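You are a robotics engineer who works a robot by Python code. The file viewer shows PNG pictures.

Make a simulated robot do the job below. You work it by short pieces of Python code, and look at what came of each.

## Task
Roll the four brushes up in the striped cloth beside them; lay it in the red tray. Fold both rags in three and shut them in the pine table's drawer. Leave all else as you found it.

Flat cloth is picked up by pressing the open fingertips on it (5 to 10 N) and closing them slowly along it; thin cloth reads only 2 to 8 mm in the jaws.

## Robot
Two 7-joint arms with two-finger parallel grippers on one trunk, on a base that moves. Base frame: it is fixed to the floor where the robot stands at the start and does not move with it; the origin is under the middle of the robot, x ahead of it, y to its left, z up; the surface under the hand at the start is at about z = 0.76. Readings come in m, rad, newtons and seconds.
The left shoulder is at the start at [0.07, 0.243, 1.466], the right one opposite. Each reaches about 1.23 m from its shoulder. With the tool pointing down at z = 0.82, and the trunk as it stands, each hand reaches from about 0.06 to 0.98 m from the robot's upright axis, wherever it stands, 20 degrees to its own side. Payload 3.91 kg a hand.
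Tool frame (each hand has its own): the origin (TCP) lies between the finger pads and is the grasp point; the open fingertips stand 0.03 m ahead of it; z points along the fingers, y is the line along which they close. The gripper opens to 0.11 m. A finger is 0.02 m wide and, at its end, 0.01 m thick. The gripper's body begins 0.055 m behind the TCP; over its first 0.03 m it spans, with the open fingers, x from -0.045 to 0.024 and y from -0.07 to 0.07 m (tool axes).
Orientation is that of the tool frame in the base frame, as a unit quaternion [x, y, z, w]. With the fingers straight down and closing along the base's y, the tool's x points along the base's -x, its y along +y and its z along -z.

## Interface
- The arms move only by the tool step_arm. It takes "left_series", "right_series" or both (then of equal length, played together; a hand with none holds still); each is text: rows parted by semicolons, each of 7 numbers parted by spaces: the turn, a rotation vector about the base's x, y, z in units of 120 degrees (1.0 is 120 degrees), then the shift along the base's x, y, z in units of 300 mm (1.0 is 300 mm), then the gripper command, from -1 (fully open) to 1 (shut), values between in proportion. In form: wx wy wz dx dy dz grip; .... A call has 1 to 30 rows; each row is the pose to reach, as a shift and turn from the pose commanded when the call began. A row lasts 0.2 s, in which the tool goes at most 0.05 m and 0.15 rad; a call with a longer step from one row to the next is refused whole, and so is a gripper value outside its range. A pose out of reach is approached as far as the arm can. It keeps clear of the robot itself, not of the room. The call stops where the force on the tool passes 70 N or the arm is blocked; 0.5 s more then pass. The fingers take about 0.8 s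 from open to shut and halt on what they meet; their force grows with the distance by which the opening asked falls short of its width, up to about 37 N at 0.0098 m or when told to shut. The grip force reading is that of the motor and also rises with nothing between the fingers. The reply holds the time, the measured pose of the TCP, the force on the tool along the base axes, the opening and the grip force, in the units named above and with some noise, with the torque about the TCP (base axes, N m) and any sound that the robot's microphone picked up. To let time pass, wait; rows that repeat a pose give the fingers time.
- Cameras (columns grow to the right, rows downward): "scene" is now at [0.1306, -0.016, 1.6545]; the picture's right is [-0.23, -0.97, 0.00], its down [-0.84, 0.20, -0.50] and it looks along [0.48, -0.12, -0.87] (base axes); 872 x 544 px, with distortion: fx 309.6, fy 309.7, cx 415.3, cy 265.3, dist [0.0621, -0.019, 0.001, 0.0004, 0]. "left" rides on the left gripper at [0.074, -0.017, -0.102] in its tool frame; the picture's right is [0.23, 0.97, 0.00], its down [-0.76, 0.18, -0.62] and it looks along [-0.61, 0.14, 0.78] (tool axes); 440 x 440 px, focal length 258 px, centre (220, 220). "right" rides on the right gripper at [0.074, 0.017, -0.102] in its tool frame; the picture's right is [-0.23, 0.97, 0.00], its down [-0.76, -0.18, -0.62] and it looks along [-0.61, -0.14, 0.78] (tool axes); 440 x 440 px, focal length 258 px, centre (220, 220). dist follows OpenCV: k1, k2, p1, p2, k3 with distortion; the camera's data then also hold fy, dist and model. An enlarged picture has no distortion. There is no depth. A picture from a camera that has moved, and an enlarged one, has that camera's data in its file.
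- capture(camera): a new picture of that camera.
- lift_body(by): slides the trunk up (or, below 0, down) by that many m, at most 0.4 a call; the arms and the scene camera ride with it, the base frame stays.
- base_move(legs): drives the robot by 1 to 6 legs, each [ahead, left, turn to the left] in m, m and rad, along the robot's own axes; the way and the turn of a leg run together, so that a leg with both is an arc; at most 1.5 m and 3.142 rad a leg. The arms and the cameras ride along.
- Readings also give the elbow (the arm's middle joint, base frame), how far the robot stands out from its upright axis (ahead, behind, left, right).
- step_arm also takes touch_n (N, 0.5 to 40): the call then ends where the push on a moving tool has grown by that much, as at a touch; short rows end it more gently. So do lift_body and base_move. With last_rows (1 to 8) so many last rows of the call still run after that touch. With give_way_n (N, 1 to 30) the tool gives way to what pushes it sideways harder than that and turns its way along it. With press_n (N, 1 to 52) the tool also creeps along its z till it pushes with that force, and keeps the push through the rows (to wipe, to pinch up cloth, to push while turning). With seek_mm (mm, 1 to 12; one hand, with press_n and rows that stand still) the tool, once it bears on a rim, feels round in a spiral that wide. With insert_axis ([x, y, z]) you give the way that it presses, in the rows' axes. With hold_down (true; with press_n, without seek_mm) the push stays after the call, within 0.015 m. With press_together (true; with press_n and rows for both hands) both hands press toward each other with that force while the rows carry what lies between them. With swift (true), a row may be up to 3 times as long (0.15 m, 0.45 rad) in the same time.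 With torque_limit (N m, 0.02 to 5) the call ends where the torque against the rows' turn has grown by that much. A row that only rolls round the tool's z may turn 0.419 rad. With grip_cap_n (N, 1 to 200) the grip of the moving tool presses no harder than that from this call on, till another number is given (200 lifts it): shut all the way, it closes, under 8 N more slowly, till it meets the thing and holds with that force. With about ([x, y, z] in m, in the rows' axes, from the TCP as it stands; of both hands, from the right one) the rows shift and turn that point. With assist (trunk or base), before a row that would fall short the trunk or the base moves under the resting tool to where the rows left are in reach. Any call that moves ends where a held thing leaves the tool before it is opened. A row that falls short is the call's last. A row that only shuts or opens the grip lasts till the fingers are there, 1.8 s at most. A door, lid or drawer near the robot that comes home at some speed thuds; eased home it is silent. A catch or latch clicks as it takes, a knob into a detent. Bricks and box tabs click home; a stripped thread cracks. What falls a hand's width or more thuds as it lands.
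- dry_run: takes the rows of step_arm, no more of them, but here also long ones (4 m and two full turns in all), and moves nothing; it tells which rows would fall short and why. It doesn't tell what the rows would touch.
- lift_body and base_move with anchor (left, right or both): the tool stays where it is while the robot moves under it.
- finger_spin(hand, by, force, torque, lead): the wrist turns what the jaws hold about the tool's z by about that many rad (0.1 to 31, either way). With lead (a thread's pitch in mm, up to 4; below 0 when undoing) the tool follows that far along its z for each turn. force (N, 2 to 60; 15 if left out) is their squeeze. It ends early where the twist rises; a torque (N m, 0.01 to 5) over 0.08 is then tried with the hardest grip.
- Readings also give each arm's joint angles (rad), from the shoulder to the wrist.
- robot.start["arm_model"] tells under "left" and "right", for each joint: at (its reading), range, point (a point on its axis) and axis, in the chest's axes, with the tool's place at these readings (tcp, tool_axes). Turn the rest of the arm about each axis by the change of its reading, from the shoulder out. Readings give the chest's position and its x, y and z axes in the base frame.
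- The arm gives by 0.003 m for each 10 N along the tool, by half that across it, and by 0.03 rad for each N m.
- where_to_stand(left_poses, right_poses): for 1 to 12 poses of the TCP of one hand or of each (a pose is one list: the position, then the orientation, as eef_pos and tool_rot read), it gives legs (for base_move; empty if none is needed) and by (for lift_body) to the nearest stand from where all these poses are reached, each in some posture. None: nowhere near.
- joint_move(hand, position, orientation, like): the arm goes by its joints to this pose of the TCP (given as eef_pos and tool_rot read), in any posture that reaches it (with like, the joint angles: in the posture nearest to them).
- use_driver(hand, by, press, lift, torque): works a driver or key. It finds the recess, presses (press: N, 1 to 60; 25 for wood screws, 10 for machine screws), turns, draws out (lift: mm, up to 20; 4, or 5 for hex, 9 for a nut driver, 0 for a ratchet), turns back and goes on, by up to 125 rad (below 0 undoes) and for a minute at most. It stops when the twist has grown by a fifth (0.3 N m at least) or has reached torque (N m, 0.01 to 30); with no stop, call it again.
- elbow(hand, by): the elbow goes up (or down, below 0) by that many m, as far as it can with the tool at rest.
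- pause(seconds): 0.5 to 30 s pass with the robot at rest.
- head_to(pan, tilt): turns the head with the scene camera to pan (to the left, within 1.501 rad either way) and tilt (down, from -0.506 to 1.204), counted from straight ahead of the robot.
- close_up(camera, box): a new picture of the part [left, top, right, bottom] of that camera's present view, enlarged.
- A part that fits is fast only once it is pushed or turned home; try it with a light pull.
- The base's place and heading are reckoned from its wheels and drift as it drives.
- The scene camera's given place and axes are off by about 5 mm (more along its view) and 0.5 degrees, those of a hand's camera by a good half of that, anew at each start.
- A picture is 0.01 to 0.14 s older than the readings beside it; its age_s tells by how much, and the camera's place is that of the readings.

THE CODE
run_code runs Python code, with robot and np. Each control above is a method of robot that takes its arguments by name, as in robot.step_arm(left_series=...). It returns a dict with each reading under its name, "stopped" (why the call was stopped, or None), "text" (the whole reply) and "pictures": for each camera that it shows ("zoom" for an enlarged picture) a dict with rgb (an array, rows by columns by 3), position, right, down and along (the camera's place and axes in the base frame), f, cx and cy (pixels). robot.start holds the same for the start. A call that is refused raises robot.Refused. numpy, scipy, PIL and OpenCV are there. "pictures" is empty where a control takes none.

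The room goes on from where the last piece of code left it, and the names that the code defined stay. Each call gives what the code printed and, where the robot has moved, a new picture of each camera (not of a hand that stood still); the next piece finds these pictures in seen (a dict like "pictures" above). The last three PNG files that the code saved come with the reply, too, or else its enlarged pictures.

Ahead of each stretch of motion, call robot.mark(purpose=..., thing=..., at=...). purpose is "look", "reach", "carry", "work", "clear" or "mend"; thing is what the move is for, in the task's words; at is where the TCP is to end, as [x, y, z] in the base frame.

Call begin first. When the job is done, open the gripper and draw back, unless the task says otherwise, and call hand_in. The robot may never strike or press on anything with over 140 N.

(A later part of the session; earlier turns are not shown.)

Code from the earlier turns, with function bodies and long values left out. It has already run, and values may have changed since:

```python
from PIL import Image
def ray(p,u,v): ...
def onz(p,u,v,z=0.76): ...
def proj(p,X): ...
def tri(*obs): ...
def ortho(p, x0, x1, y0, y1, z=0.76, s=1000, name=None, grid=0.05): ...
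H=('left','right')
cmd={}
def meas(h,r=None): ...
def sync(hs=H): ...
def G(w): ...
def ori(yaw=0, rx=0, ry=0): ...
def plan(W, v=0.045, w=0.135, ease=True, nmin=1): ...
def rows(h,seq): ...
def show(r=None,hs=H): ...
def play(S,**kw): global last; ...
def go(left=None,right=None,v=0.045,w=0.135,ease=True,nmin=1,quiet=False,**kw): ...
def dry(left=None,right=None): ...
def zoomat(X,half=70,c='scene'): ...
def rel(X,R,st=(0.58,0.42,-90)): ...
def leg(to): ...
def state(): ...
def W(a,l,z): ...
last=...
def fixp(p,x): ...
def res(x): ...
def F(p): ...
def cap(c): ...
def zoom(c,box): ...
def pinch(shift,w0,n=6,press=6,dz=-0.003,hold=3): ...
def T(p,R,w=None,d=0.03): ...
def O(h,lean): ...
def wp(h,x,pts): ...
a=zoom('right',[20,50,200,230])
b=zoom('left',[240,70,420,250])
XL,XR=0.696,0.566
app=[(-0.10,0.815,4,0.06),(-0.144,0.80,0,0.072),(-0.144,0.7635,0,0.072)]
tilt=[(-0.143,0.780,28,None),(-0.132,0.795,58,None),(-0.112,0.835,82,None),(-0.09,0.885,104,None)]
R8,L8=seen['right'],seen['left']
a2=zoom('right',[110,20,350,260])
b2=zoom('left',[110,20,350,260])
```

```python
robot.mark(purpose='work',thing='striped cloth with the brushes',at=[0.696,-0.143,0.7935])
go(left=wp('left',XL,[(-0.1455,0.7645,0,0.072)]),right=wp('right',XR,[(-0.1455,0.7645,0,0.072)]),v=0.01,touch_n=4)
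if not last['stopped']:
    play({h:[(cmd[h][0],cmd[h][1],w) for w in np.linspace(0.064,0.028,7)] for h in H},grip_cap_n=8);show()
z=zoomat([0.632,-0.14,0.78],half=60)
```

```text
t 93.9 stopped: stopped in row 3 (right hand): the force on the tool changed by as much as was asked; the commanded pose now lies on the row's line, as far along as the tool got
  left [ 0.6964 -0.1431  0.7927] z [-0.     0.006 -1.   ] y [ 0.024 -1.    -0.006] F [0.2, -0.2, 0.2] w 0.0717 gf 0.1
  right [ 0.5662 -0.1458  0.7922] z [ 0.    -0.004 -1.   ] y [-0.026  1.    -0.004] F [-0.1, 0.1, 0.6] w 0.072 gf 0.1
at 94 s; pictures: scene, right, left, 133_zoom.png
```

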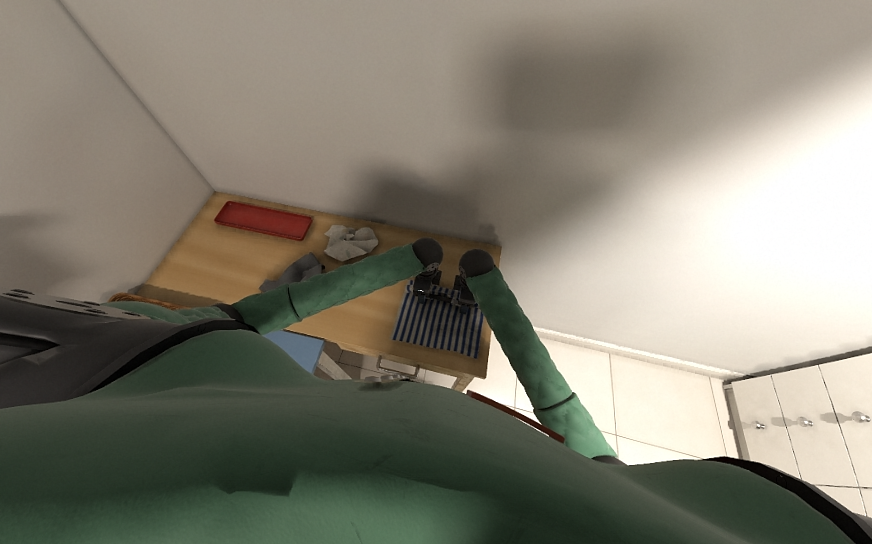

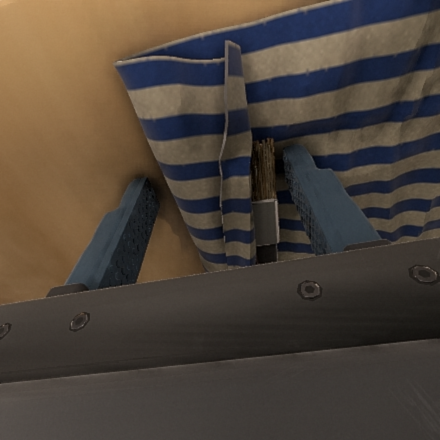

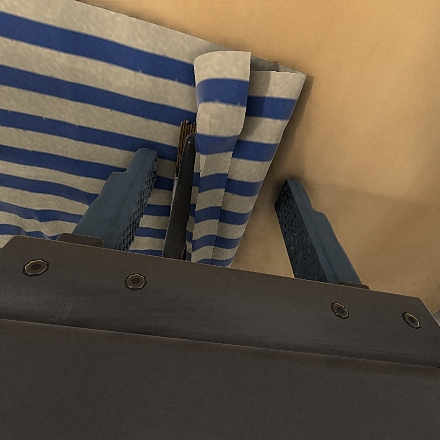

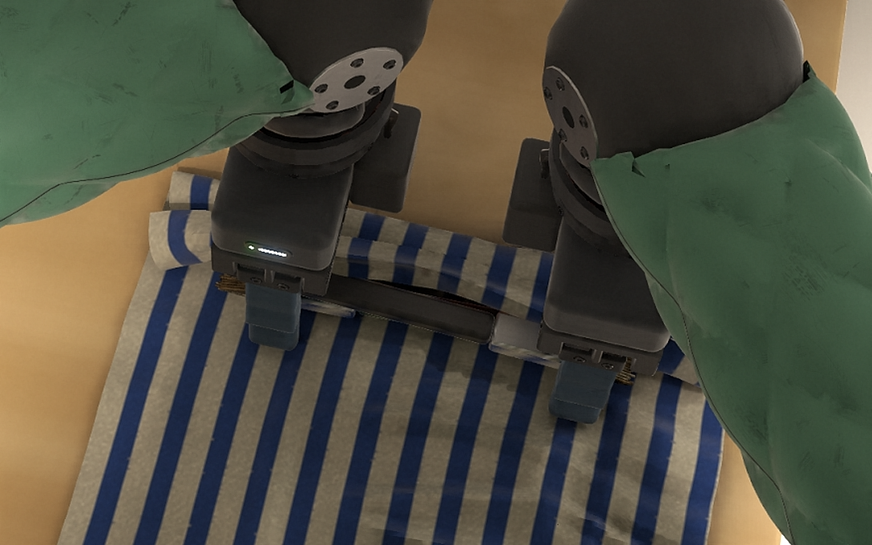

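```python
play({h:[(cmd[h][0]+[0,0,0.0028],cmd[h][1],w) for w in np.linspace(0.068,0.028,8)] for h in H},grip_cap_n=8);show()
z=zoomat([0.632,-0.14,0.78],half=60)
```

```text
t 101.7 stopped: None
  left [ 0.6965 -0.1434  0.7963] z [-0.004  0.008 -1.   ] y [ 0.024 -1.    -0.008] F [-0.6, -0.1, 1.9] w 0.0343 gf 8.5
  right [ 0.5663 -0.1468  0.7952] z [ 0.002  0.002 -1.   ] y [-0.02   1.     0.002] F [1.2, -3.0, 1.4] w 0.036 gf 9.0
at 102 s; pictures: scene, right, left, 137_zoom.png
```

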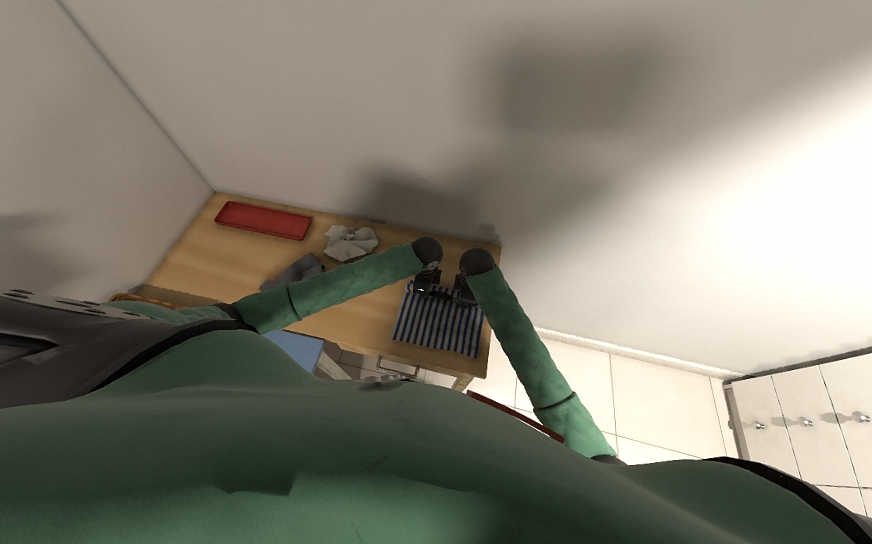

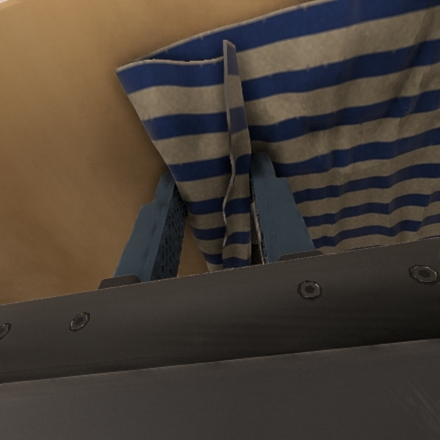

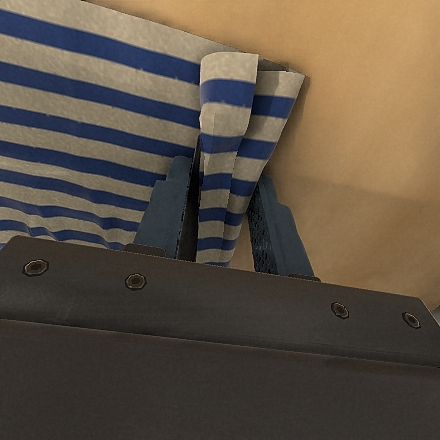

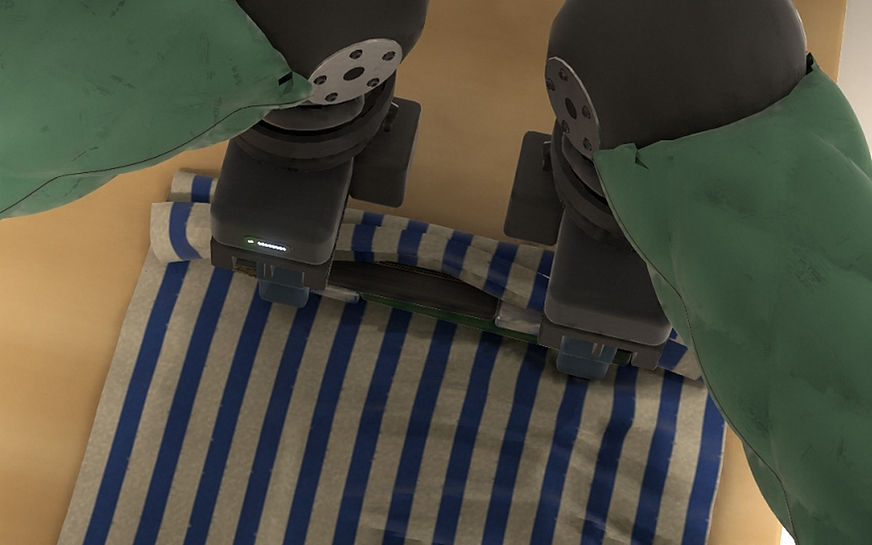

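```python
a3=zoom('right',[110,20,350,260]);b3=zoom('left',[110,20,350,260]);c3=zoomat([0.632,-0.14,0.78],half=35)
Image.fromarray(np.hstack([a3['rgb'],b3['rgb']])).save('o1.png');Image.fromarray(c3['rgb']).save('o2.png')
```

```text
at 104 s; pictures: o1.png, o2.png
```

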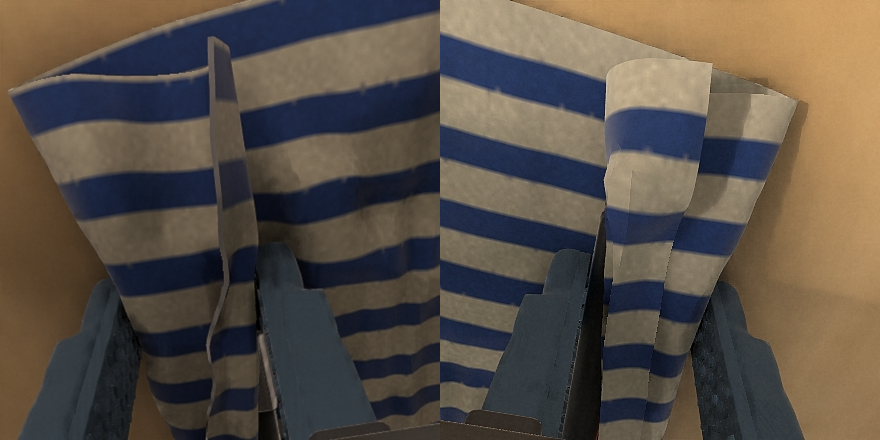

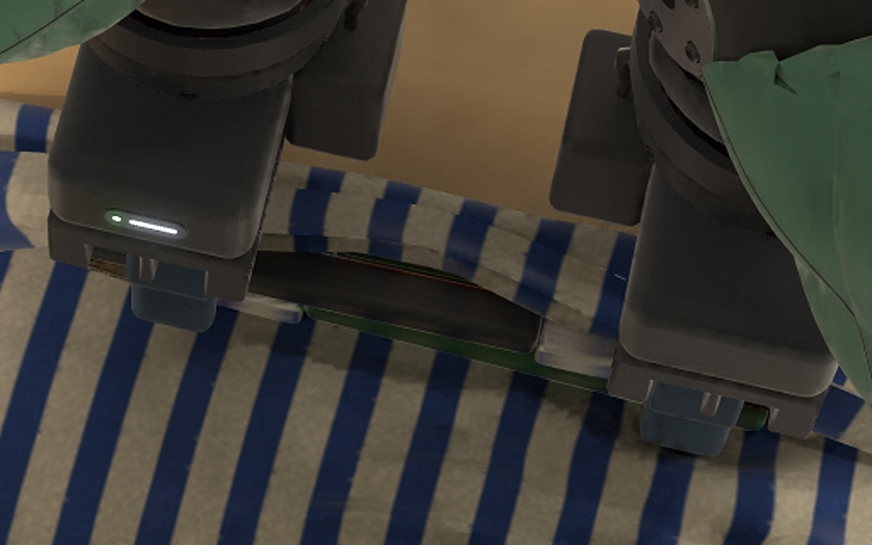

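```python
for h in H: cmd[h][2]=0.036
go(left=wp('left',XL,[(-0.146,0.767,0,0.062)]),right=wp('right',XR,[(-0.146,0.767,0,0.062)]),nmin=3,quiet=True,grip_cap_n=200)
pts=[(-0.145,0.7875,0,0.062),(-0.125,0.7875,0,None),(-0.095,0.7865,0,None),(-0.083,0.781,0,None)]
go(left=wp('left',XL,pts),right=wp('right',XR,pts),v=0.01)
z=zoomat([0.632,-0.13,0.78],half=55)
```

```text
t 109.2 stopped: None
  left [ 0.6961 -0.0816  0.8111] z [-0.004  0.004 -1.   ] y [ 0.024 -1.    -0.004] F [0.3, -0.2, 0.1] w 0.0615 gf 0.0
  right [ 0.5654 -0.0848  0.8109] z [-0.     0.004 -1.   ] y [-0.024  1.     0.004] F [0.1, -0.2, -0.1] w 0.062 gf 0.1
at 109 s; pictures: scene, right, left, 146_zoom.png
```

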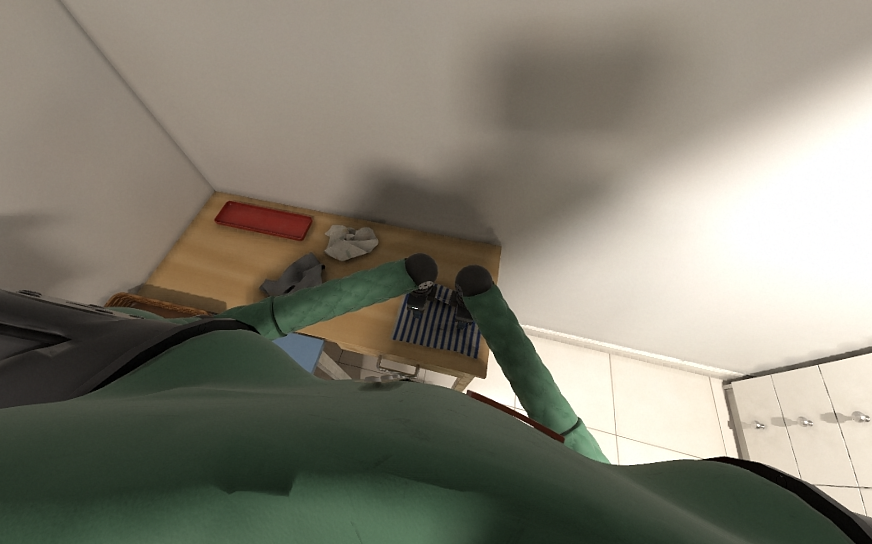

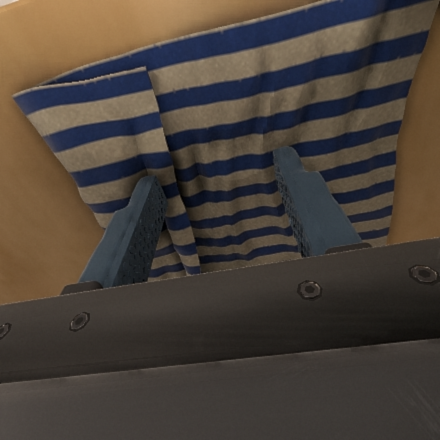

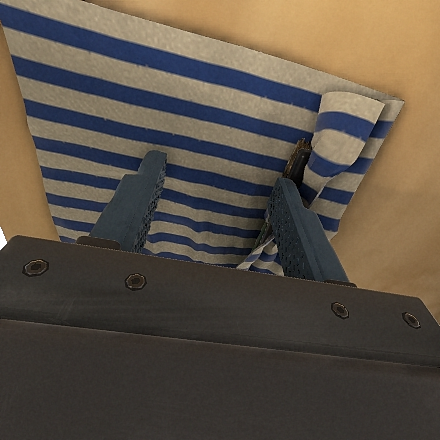

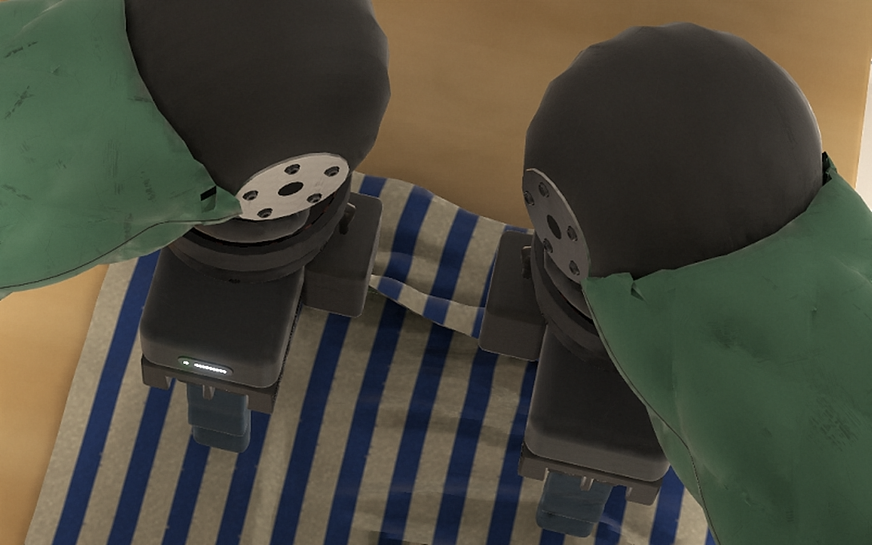

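```python
a4=zoom('right',[0,30,260,290]);b4=zoom('left',[200,60,420,280])
Image.fromarray(np.hstack([a4['rgb'],b4['rgb']])).save('o1.png')
L9=seen['left']
print('L strip corner',tri((b3,271,63),(L9,385,102)),'fold',tri((b3,359,103),(L9,405,101)))
print('R corner',onz(seen['right'],147,67,0.77),'R fold',onz(seen['right'],13,96,0.772))
```

```text
L strip corner (array([ 0.7603, -0.1396,  0.7925]), [0.002164560667065484, 0.002164560667065393]) fold (array([ 0.7583, -0.1675,  0.7645]), [0.00028356691188946836, 0.0002835669118894651])
R corner [ 0.5038 -0.1077  0.77  ] R fold [ 0.5018 -0.1781  0.772 ]
at 109 s; pictures: o1.png
```

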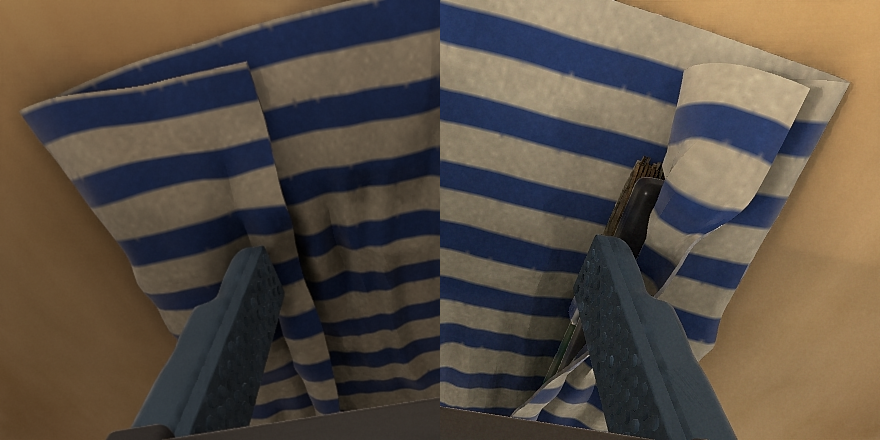

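```python
robot.mark(purpose='work',thing='striped cloth',at=[0.742,-0.06,0.80])
go(left=wp('left',0.70,[(-0.085,0.80,0,None)])+wp('left',0.741,[(-0.124,0.802,0,None),(-0.127,0.7715,0,None)]),right=wp('right',XR,[(-0.07,0.795,0,None),(-0.02,0.80,0,0.04),(0.0,0.785,0,0.03)]),v=0.025,quiet=True)
go(left=wp('left',0.741,[(-0.112,0.775,0,None),(-0.095,0.778,0,None),(-0.075,0.771,0,None),(-0.058,0.768,0,None)]),v=0.012)
z=zoomat([0.632,-0.11,0.78],half=70)
```

```text
t 113.1 stopped: None
  left [ 0.7407 -0.0554  0.7991] z [-0.004  0.004 -1.   ] y [ 0.024 -1.    -0.004] F [0.6, -0.2, -0.1] w 0.0615 gf 0.0
at 113 s; pictures: scene, right, left, 153_zoom.png
```

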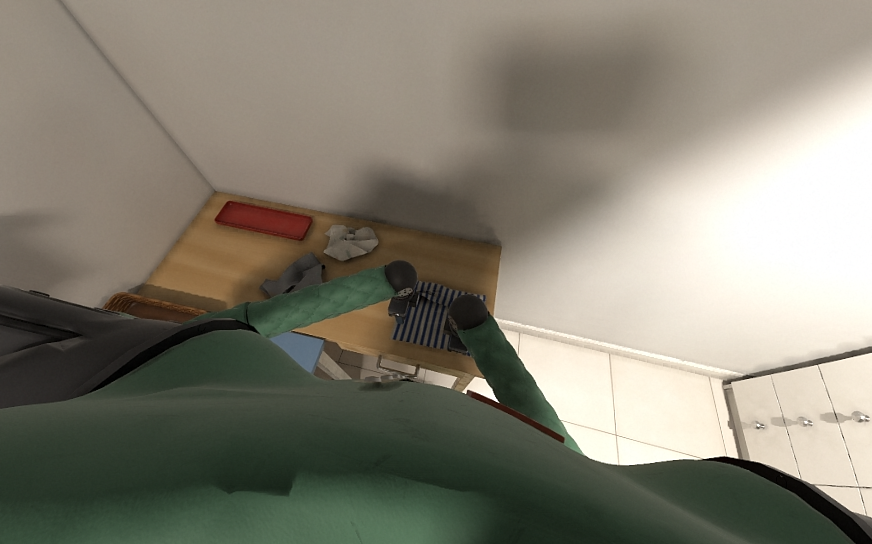

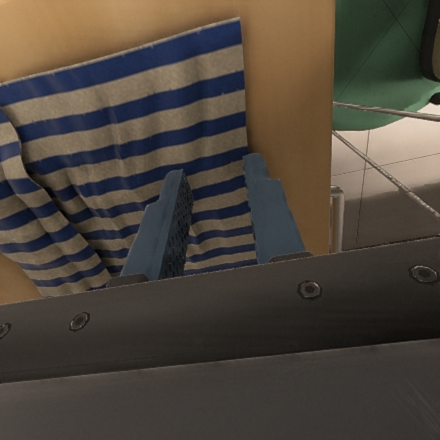

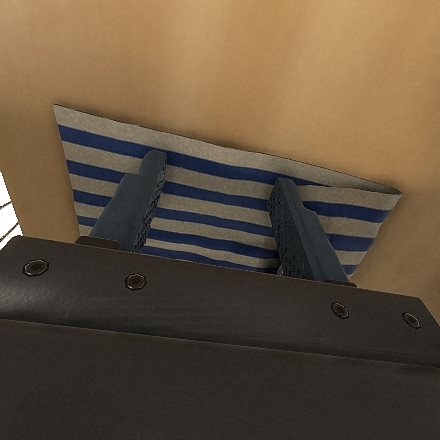

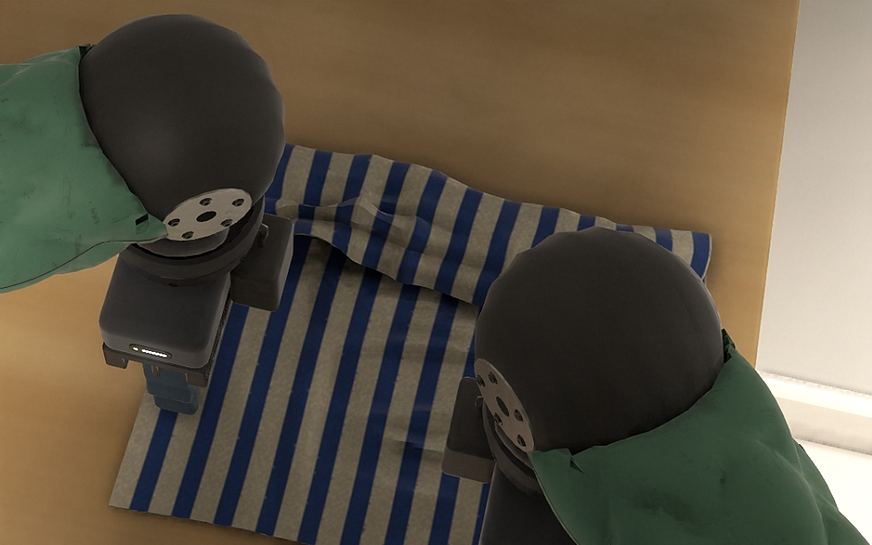

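```python
R10,L10=seen['right'],seen['left']
print([onz(R10,*q,0.761) for q in [(241,18),(246,100),(248,150),(257,245)]])
print([onz(L10,*q,0.761) for q in [(52,104),(67,165),(80,232)]])
c4=zoomat([0.632,-0.07,0.77],half=75)
ortho(c4,0.48,0.78,-0.22,0.06,z=0.762,s=2500,name='o1.png',grid=0.02);
```

```text
[array([0.4954, 0.0242, 0.761 ]), array([0.5321, 0.0211, 0.761 ]), array([0.5618, 0.018 , 0.761 ]), array([0.6469, 0.0133, 0.761 ])]
[array([0.7577, 0.0376, 0.761 ]), array([0.7235, 0.034 , 0.761 ]), array([0.6696, 0.0308, 0.761 ])]
at 113 s; pictures: o1.png
```

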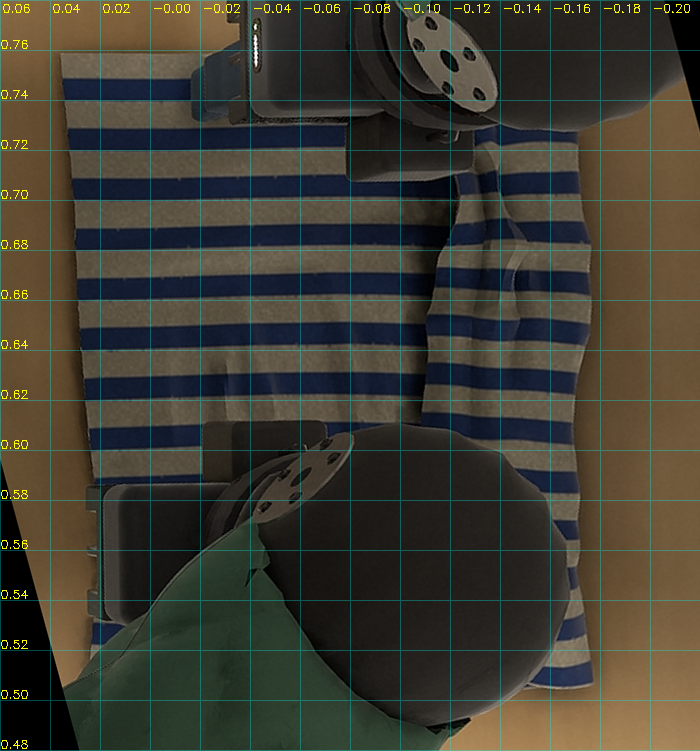

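```python
robot.mark(purpose='reach',thing='striped cloth',at=[0.71,0.012,0.792])
go(left=[([0.735,-0.04,0.812],None,0.05),([0.712,0.008,0.812],None,0.03),([0.71,0.012,0.7955],None,None)],right=[(None,None,None),([0.554,-0.001,0.81],None,0.03),([0.552,-0.001,0.7955],None,None)],v=0.025)
robot.mark(purpose='work',thing='striped cloth',at=[0.633,-0.23,0.80])
pinch({'left':[0,-0.011,0],'right':[0,-0.011,0]},0.030)
z=zoomat([0.632,-0.07,0.78],half=75)
```

```text
t 114.5 stopped: None
  left [0.7098 0.0124 0.7964] z [ 0.006 -0.002 -1.   ] y [ 0.024 -1.     0.002] F [0.3, -0.2, 0.2] w 0.0315 gf 0.1
  right [ 0.5517 -0.0017  0.7954] z [ 0.004  0.006 -1.   ] y [-0.02   1.     0.006] F [-0.1, -0.3, 0.1] w 0.0305 gf 0.0
t 116.7 stopped: None
  left [0.7095 0.0015 0.7914] z [-0.002  0.004 -1.   ] y [ 0.02  -1.    -0.004] F [0.3, 1.6, 6.9] w 0.0067 gf 11.6
  right [ 0.5517 -0.0123  0.7918] z [ 0.002  0.008 -1.   ] y [-0.02   1.     0.008] F [0.0, 1.8, 6.2] w 0.0065 gf 8.0
at 117 s; pictures: scene, right, left, 160_zoom.png
```

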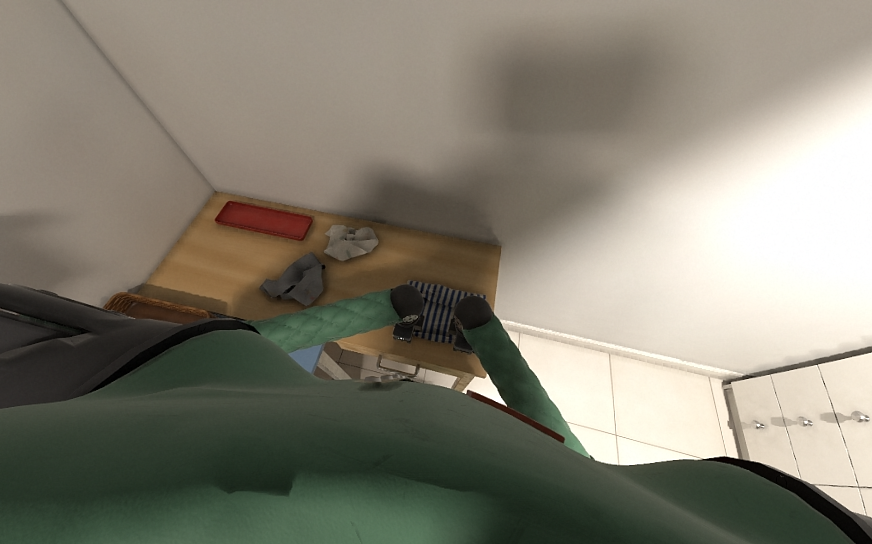

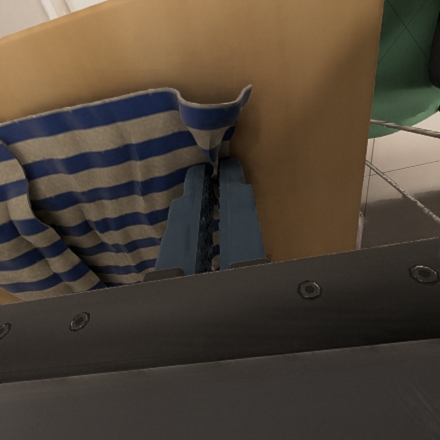

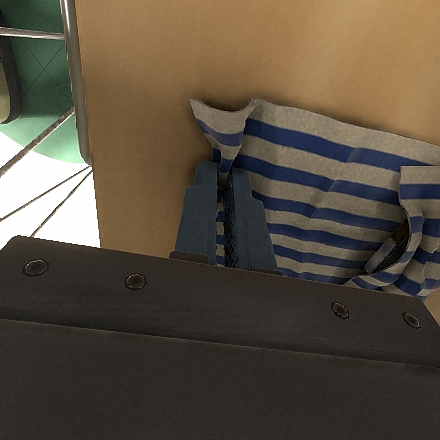

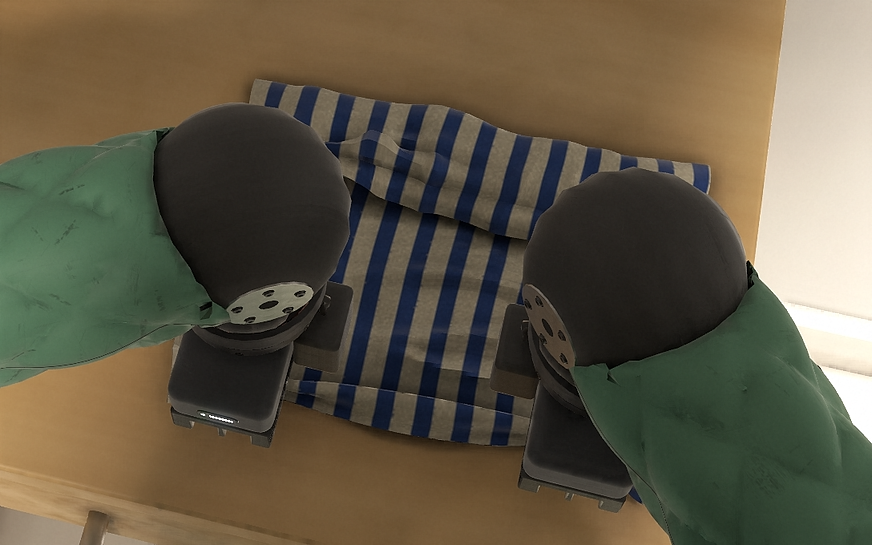

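```python
print({h:(cmd[h][0],cmd[h][2]) for h in H})
robot.mark(purpose='work',thing='striped cloth',at=[0.71,-0.222,0.83])
pts=[(-0.022,0.795,0,0.0),(-0.07,0.846,0,None),(-0.127,0.868,0,None),(-0.188,0.852,-3,None),(-0.220,0.806,-6,None)]
go(left=wp('left',0.7095,pts),right=wp('right',0.5517,pts),v=0.025);state()
z=zoomat([0.632,-0.15,0.78],half=70)
```

```text
{'left': (array([0.7095, 0.0015, 0.7914]), 0.0), 'right': (array([ 0.5517, -0.0123,  0.7918]), 0.0)}
t 119.7 stopped: None
  left [ 0.7097 -0.2218  0.8336] z [ 0.001  0.096 -0.995] y [ 0.028 -0.995 -0.096] F [0.5, -0.3, 0.0] w 0.0065 gf 11.9
  right [ 0.5519 -0.2245  0.8339] z [-0.001  0.098 -0.995] y [-0.02   0.995  0.098] F [0.1, 0.2, 0.0] w 0.0063 gf 7.1
  robot x, y, heading [0.587, 0.3853, -1.552]
  left_elbow [1.064, 0.119, 1.02]
  right_elbow [0.265, 0.167, 0.95]
  stands out [0.69, 0.27, 0.57, 0.41]
  trunk travel left (down, up) [-0.911, 0.029]
at 120 s; pictures: scene, right, left, 164_zoom.png
```

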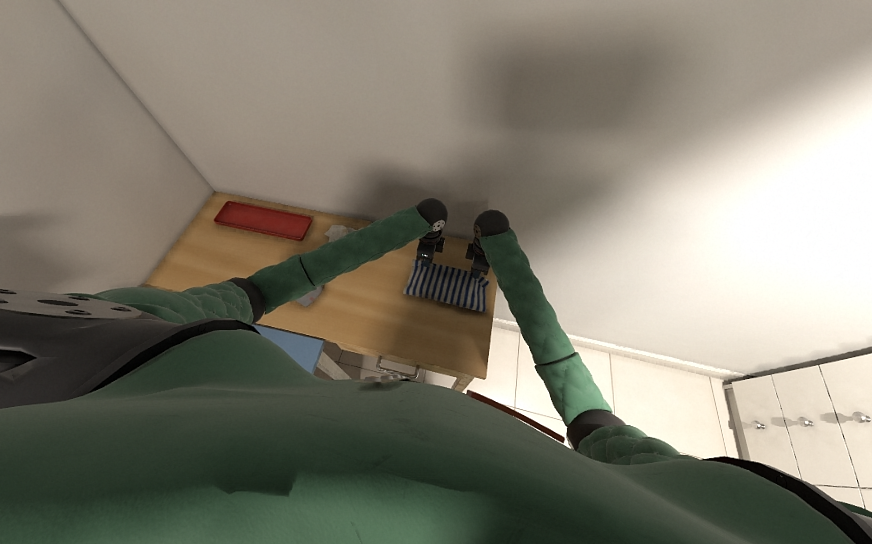

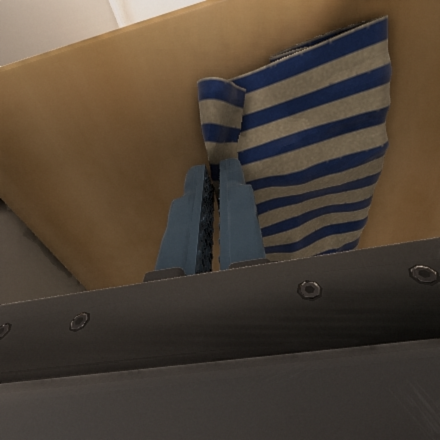

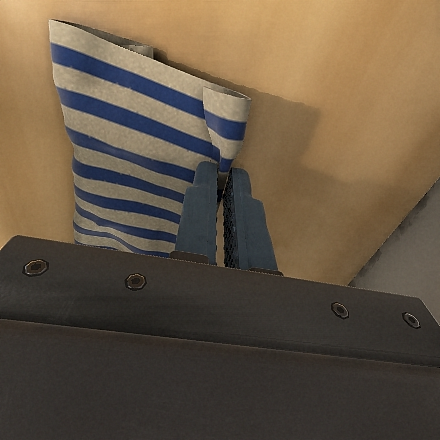

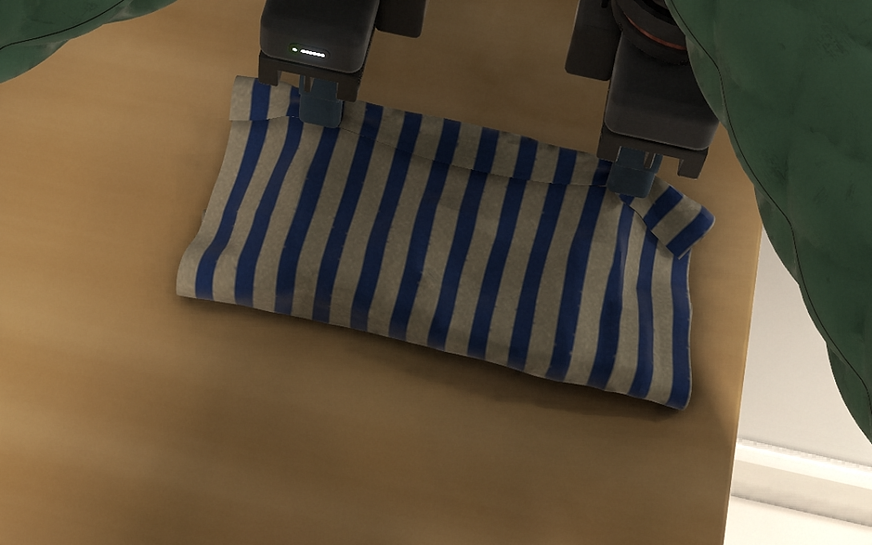

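```python
c5=zoomat([0.632,-0.15,0.78],half=70)
ortho(c5,0.47,0.79,-0.26,-0.06,z=0.772,s=2500,name='o1.png',grid=0.02)
R11,L11=seen['right'],seen['left']
print('R fold corner',tri((R11,388,16),(c5,687,409)),'L fold corner',tri((L11,49,21),(c5,177,293)))
a5=zoom('right',[180,0,420,240]);b5=zoom('left',[30,0,270,240])
Image.fromarray(np.hstack([a5['rgb'],b5['rgb']])).save('o2.png')
```

```text
R fold corner (array([ 0.4991, -0.1158,  0.7728]), [0.001966963167078038, 0.0019669631670780536]) L fold corner (array([ 0.7573, -0.11  ,  0.774 ]), [1.5214770694818953e-05, 1.5214770694883297e-05])
at 120 s; pictures: o1.png, o2.png
```

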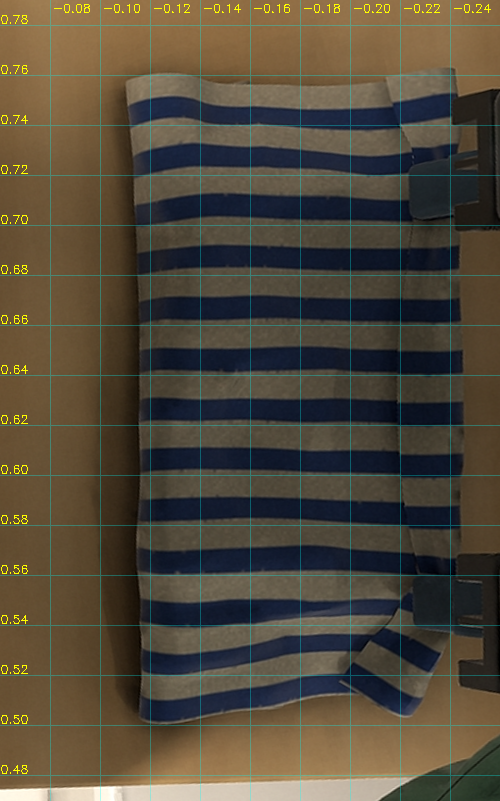

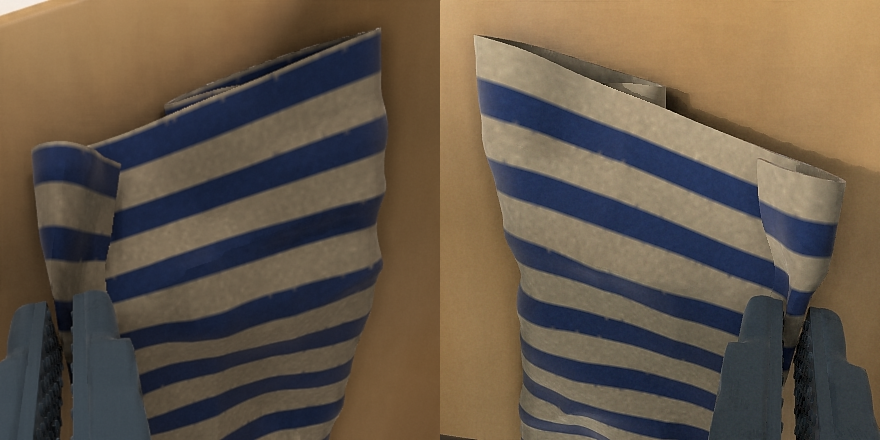

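```python
pts=[(-0.232,0.785,-4,0.0),(-0.235,0.7665,0,None)]
go(left=wp('left',0.7095,pts),right=wp('right',0.5517,pts),v=0.012)
for h in H: cmd[h][2]=0.006
pts=[(-0.240,0.7665,0,0.02)]
go(left=wp('left',0.7095,pts),right=wp('right',0.5517,pts),nmin=3,quiet=True)
pts=[(-0.262,0.7665,0,0.02),(-0.282,0.766,0,None)]
go(left=wp('left',0.7095,pts),right=wp('right',0.5517,pts),v=0.012);state()
z=zoomat([0.632,-0.18,0.78],half=70)
```

```text
t 121.0 stopped: None
  left [ 0.7097 -0.2338  0.7942] z [ 0.002 -0.008 -1.   ] y [ 0.03  -1.     0.008] F [0.1, 0.1, 0.3] w 0.0065 gf 11.9
  right [ 0.5518 -0.2368  0.794 ] z [ 0.002 -0.002 -1.   ] y [-0.02   1.    -0.002] F [0.0, 0.2, 0.3] w 0.0063 gf 7.6
t 123.1 stopped: None
  left [ 0.7096 -0.281   0.7935] z [ 0.008 -0.004 -1.   ] y [ 0.03  -1.     0.004] F [0.6, -0.1, 0.1] w 0.0203 gf 0.1
  right [ 0.5516 -0.2842  0.7934] z [-0.     0.002 -1.   ] y [-0.02   1.     0.002] F [-0.1, 0.1, 0.1] w 0.0203 gf 0.0
  robot x, y, heading [0.587, 0.3854, -1.552]
  left_elbow [1.044, 0.096, 1.021]
  right_elbow [0.273, 0.139, 0.9571]
  stands out [0.73, 0.27, 0.55, 0.4]
  trunk travel left (down, up) [-0.911, 0.029]
at 123 s; pictures: scene, right, left, 174_zoom.png
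```

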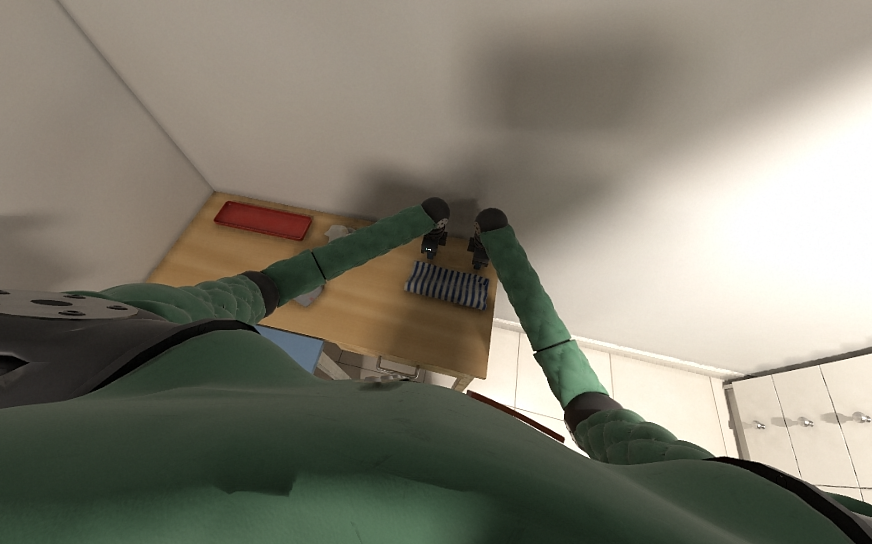

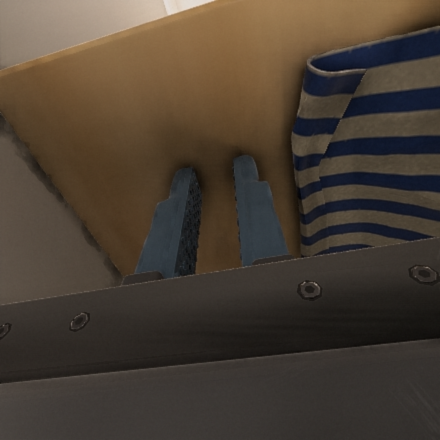

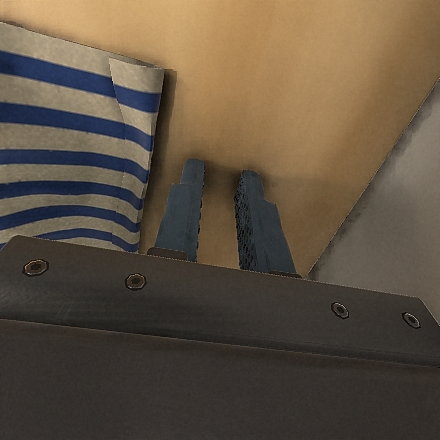

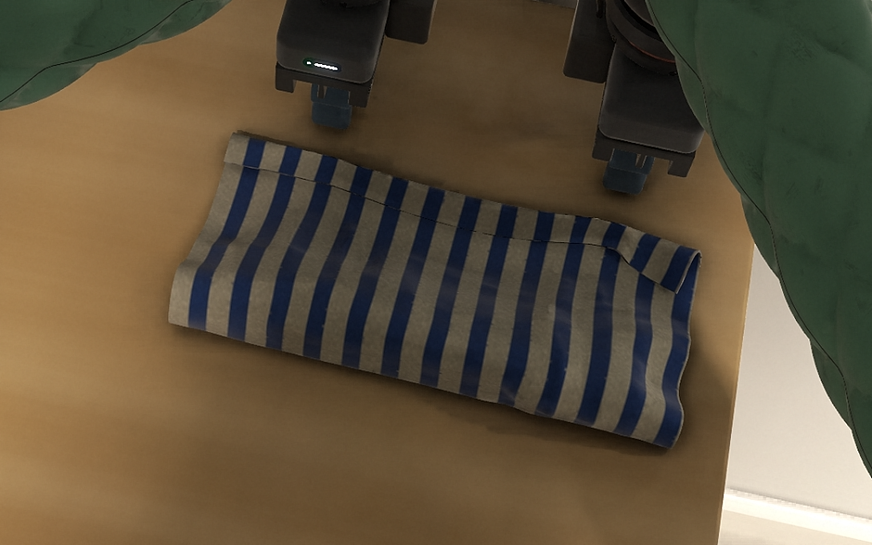

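```python
c6=zoomat([0.632,-0.18,0.78],half=70)
ortho(c6,0.47,0.79,-0.28,-0.08,z=0.774,s=2500,name='o1.png',grid=0.02)
TR=zoomat([1.32,-0.255,0.77],half=62)
Image.fromarray(TR['rgb']).save('o2.png')
for P in ([1.31,-0.265,0.80],[1.30,-0.265,0.84]):
    print(robot.where_to_stand(left_poses=[P+list(ori(182.5).as_quat())])['text'])
dry(left=[([0.63,-0.146,0.87],ori(181.3),0.04),([1.31,-0.16,0.88],ori(182.5),None),([1.31,-0.265,0.82],None,None),([1.31,-0.265,0.80],None,None)])
```

```text
legs: []
by: -0.2
legs: []
by: -0.1
32 rows: every row is in reach
at 123 s; pictures: scene, o1.png, o2.png
```

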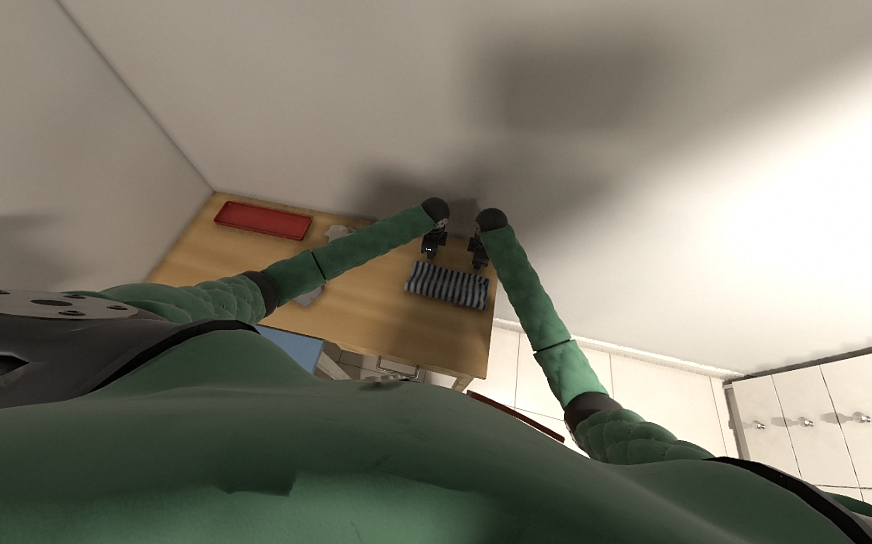

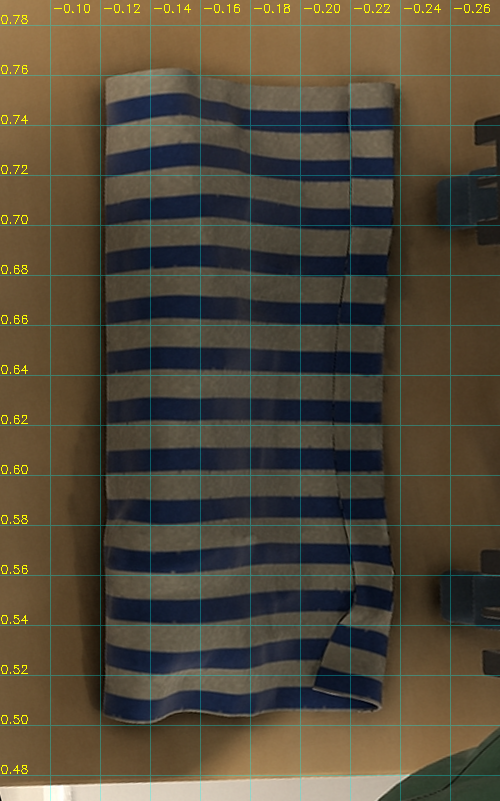

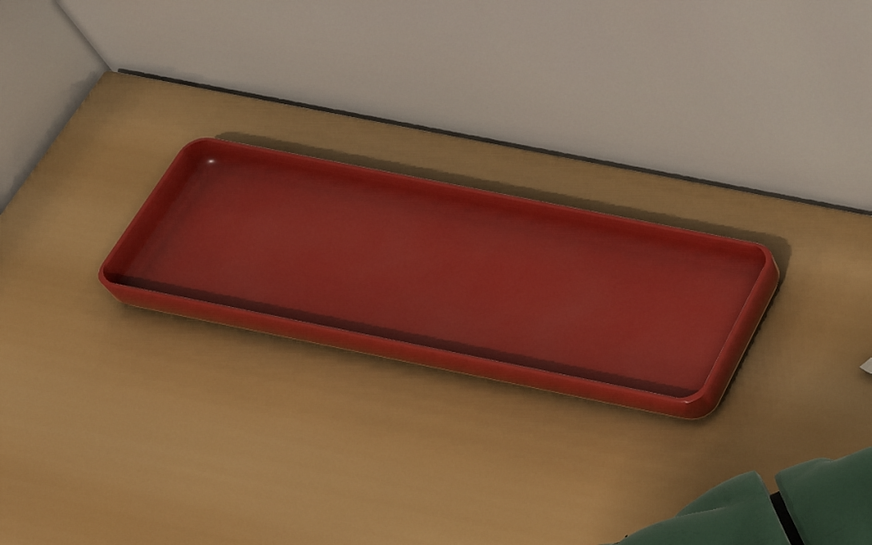

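```python
robot.mark(purpose='reach',thing='rolled striped cloth',at=[0.63,-0.148,0.795])
go(left=[([0.705,-0.27,0.825],None,0.03),([0.66,-0.17,0.835],ori(180.5),0.066),([0.63,-0.148,0.822],None,0.066),([0.63,-0.148,0.797],None,None)],
   right=[([0.54,-0.275,0.825],None,None),([0.47,-0.22,0.86],ori(-15),0.03),([0.43,-0.18,0.87],ori(-30),0.03)],v=0.03)
z=zoomat([0.632,-0.18,0.78],half=70)
```

```text
t 126.1 stopped: None
  left [ 0.6303 -0.1489  0.7947] z [ 0.004 -0.006 -1.   ] y [ 0.016 -1.     0.006] F [0.3, -0.2, 0.1] w 0.066 gf 0.1
  right [ 0.4298 -0.1802  0.8672] z [-0.005 -0.003 -1.   ] y [ 0.502  0.865 -0.005] F [0.1, 0.0, 0.1] w 0.0283 gf 0.0
at 126 s; pictures: scene, right, left, 186_zoom.png
```

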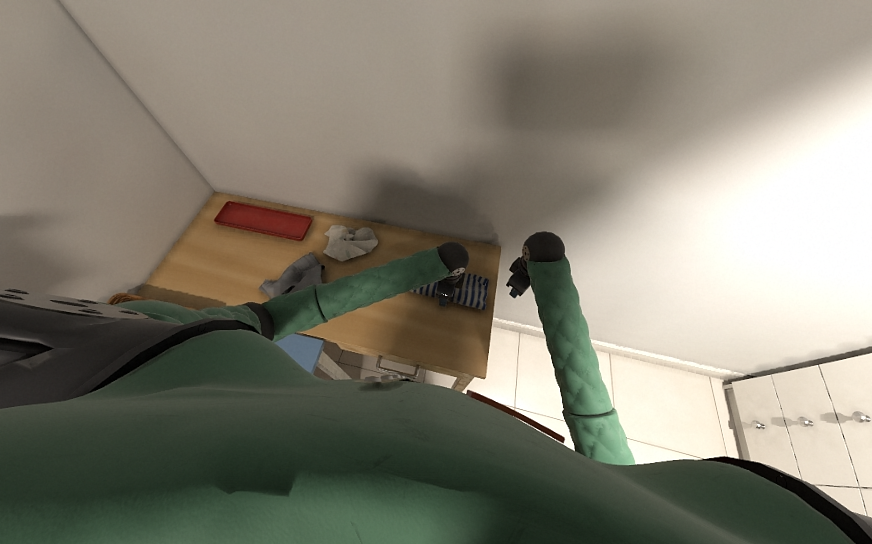

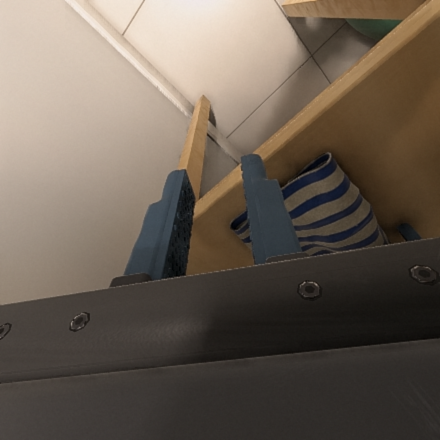

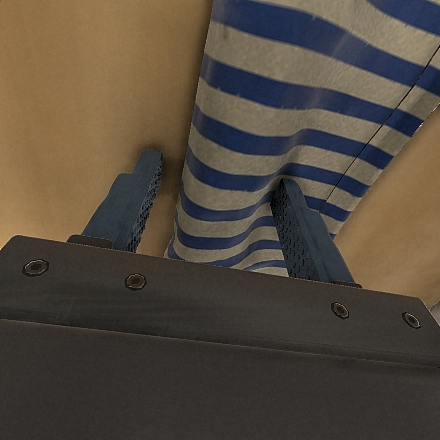

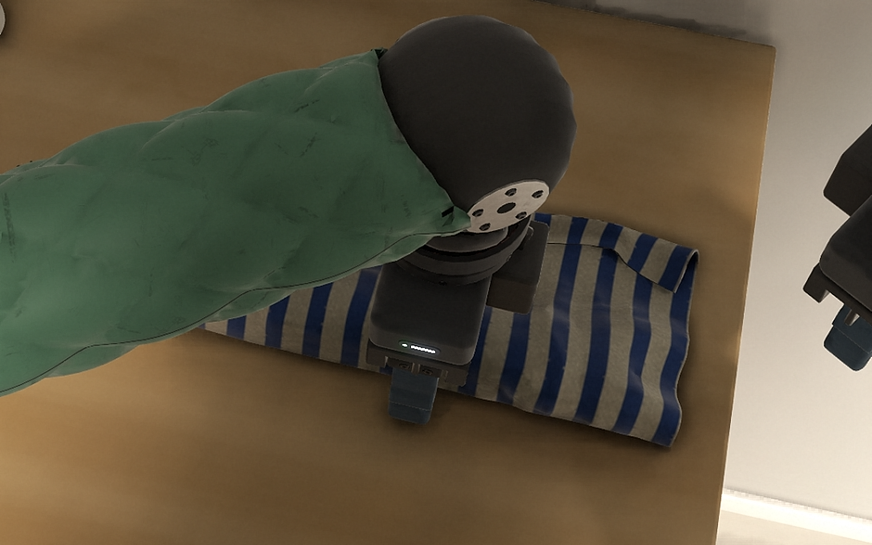

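```python
p,R=meas('left')
play({'left':[(np.array([0.63,-0.148,0.7945]),cmd['left'][1],w) for w in (0.056,0.046,0.036,0.02)]},grip_cap_n=16);show(hs=['left'])
if 0.022<last['left_grip_width']<0.05:
    robot.mark(purpose='carry',thing='rolled striped cloth',at=[1.31,-0.265,0.80])
    go(left=[([0.63,-0.152,0.82],None,None),([0.64,-0.155,0.875],None,None)],v=0.015)
z=zoomat([0.632,-0.16,0.82],half=70)
```

```text
t 129.3 stopped: None
  left [ 0.6305 -0.1484  0.7942] z [ 0.004 -0.006 -1.   ] y [ 0.016 -1.     0.006] F [0.0, 1.1, 5.6] w 0.0328 gf 14.2
t 130.8 stopped: stopped in row 6 (left hand): the held thing left the tool; the commanded pose is now the measured one
  left [ 0.64   -0.156   0.8707] z [ 0.004 -0.006 -1.   ] y [ 0.018 -1.     0.006] F [0.4, -0.2, 0.2] w 0.0198 gf 0.2
at 131 s; pictures: scene, left, 191_zoom.png
```

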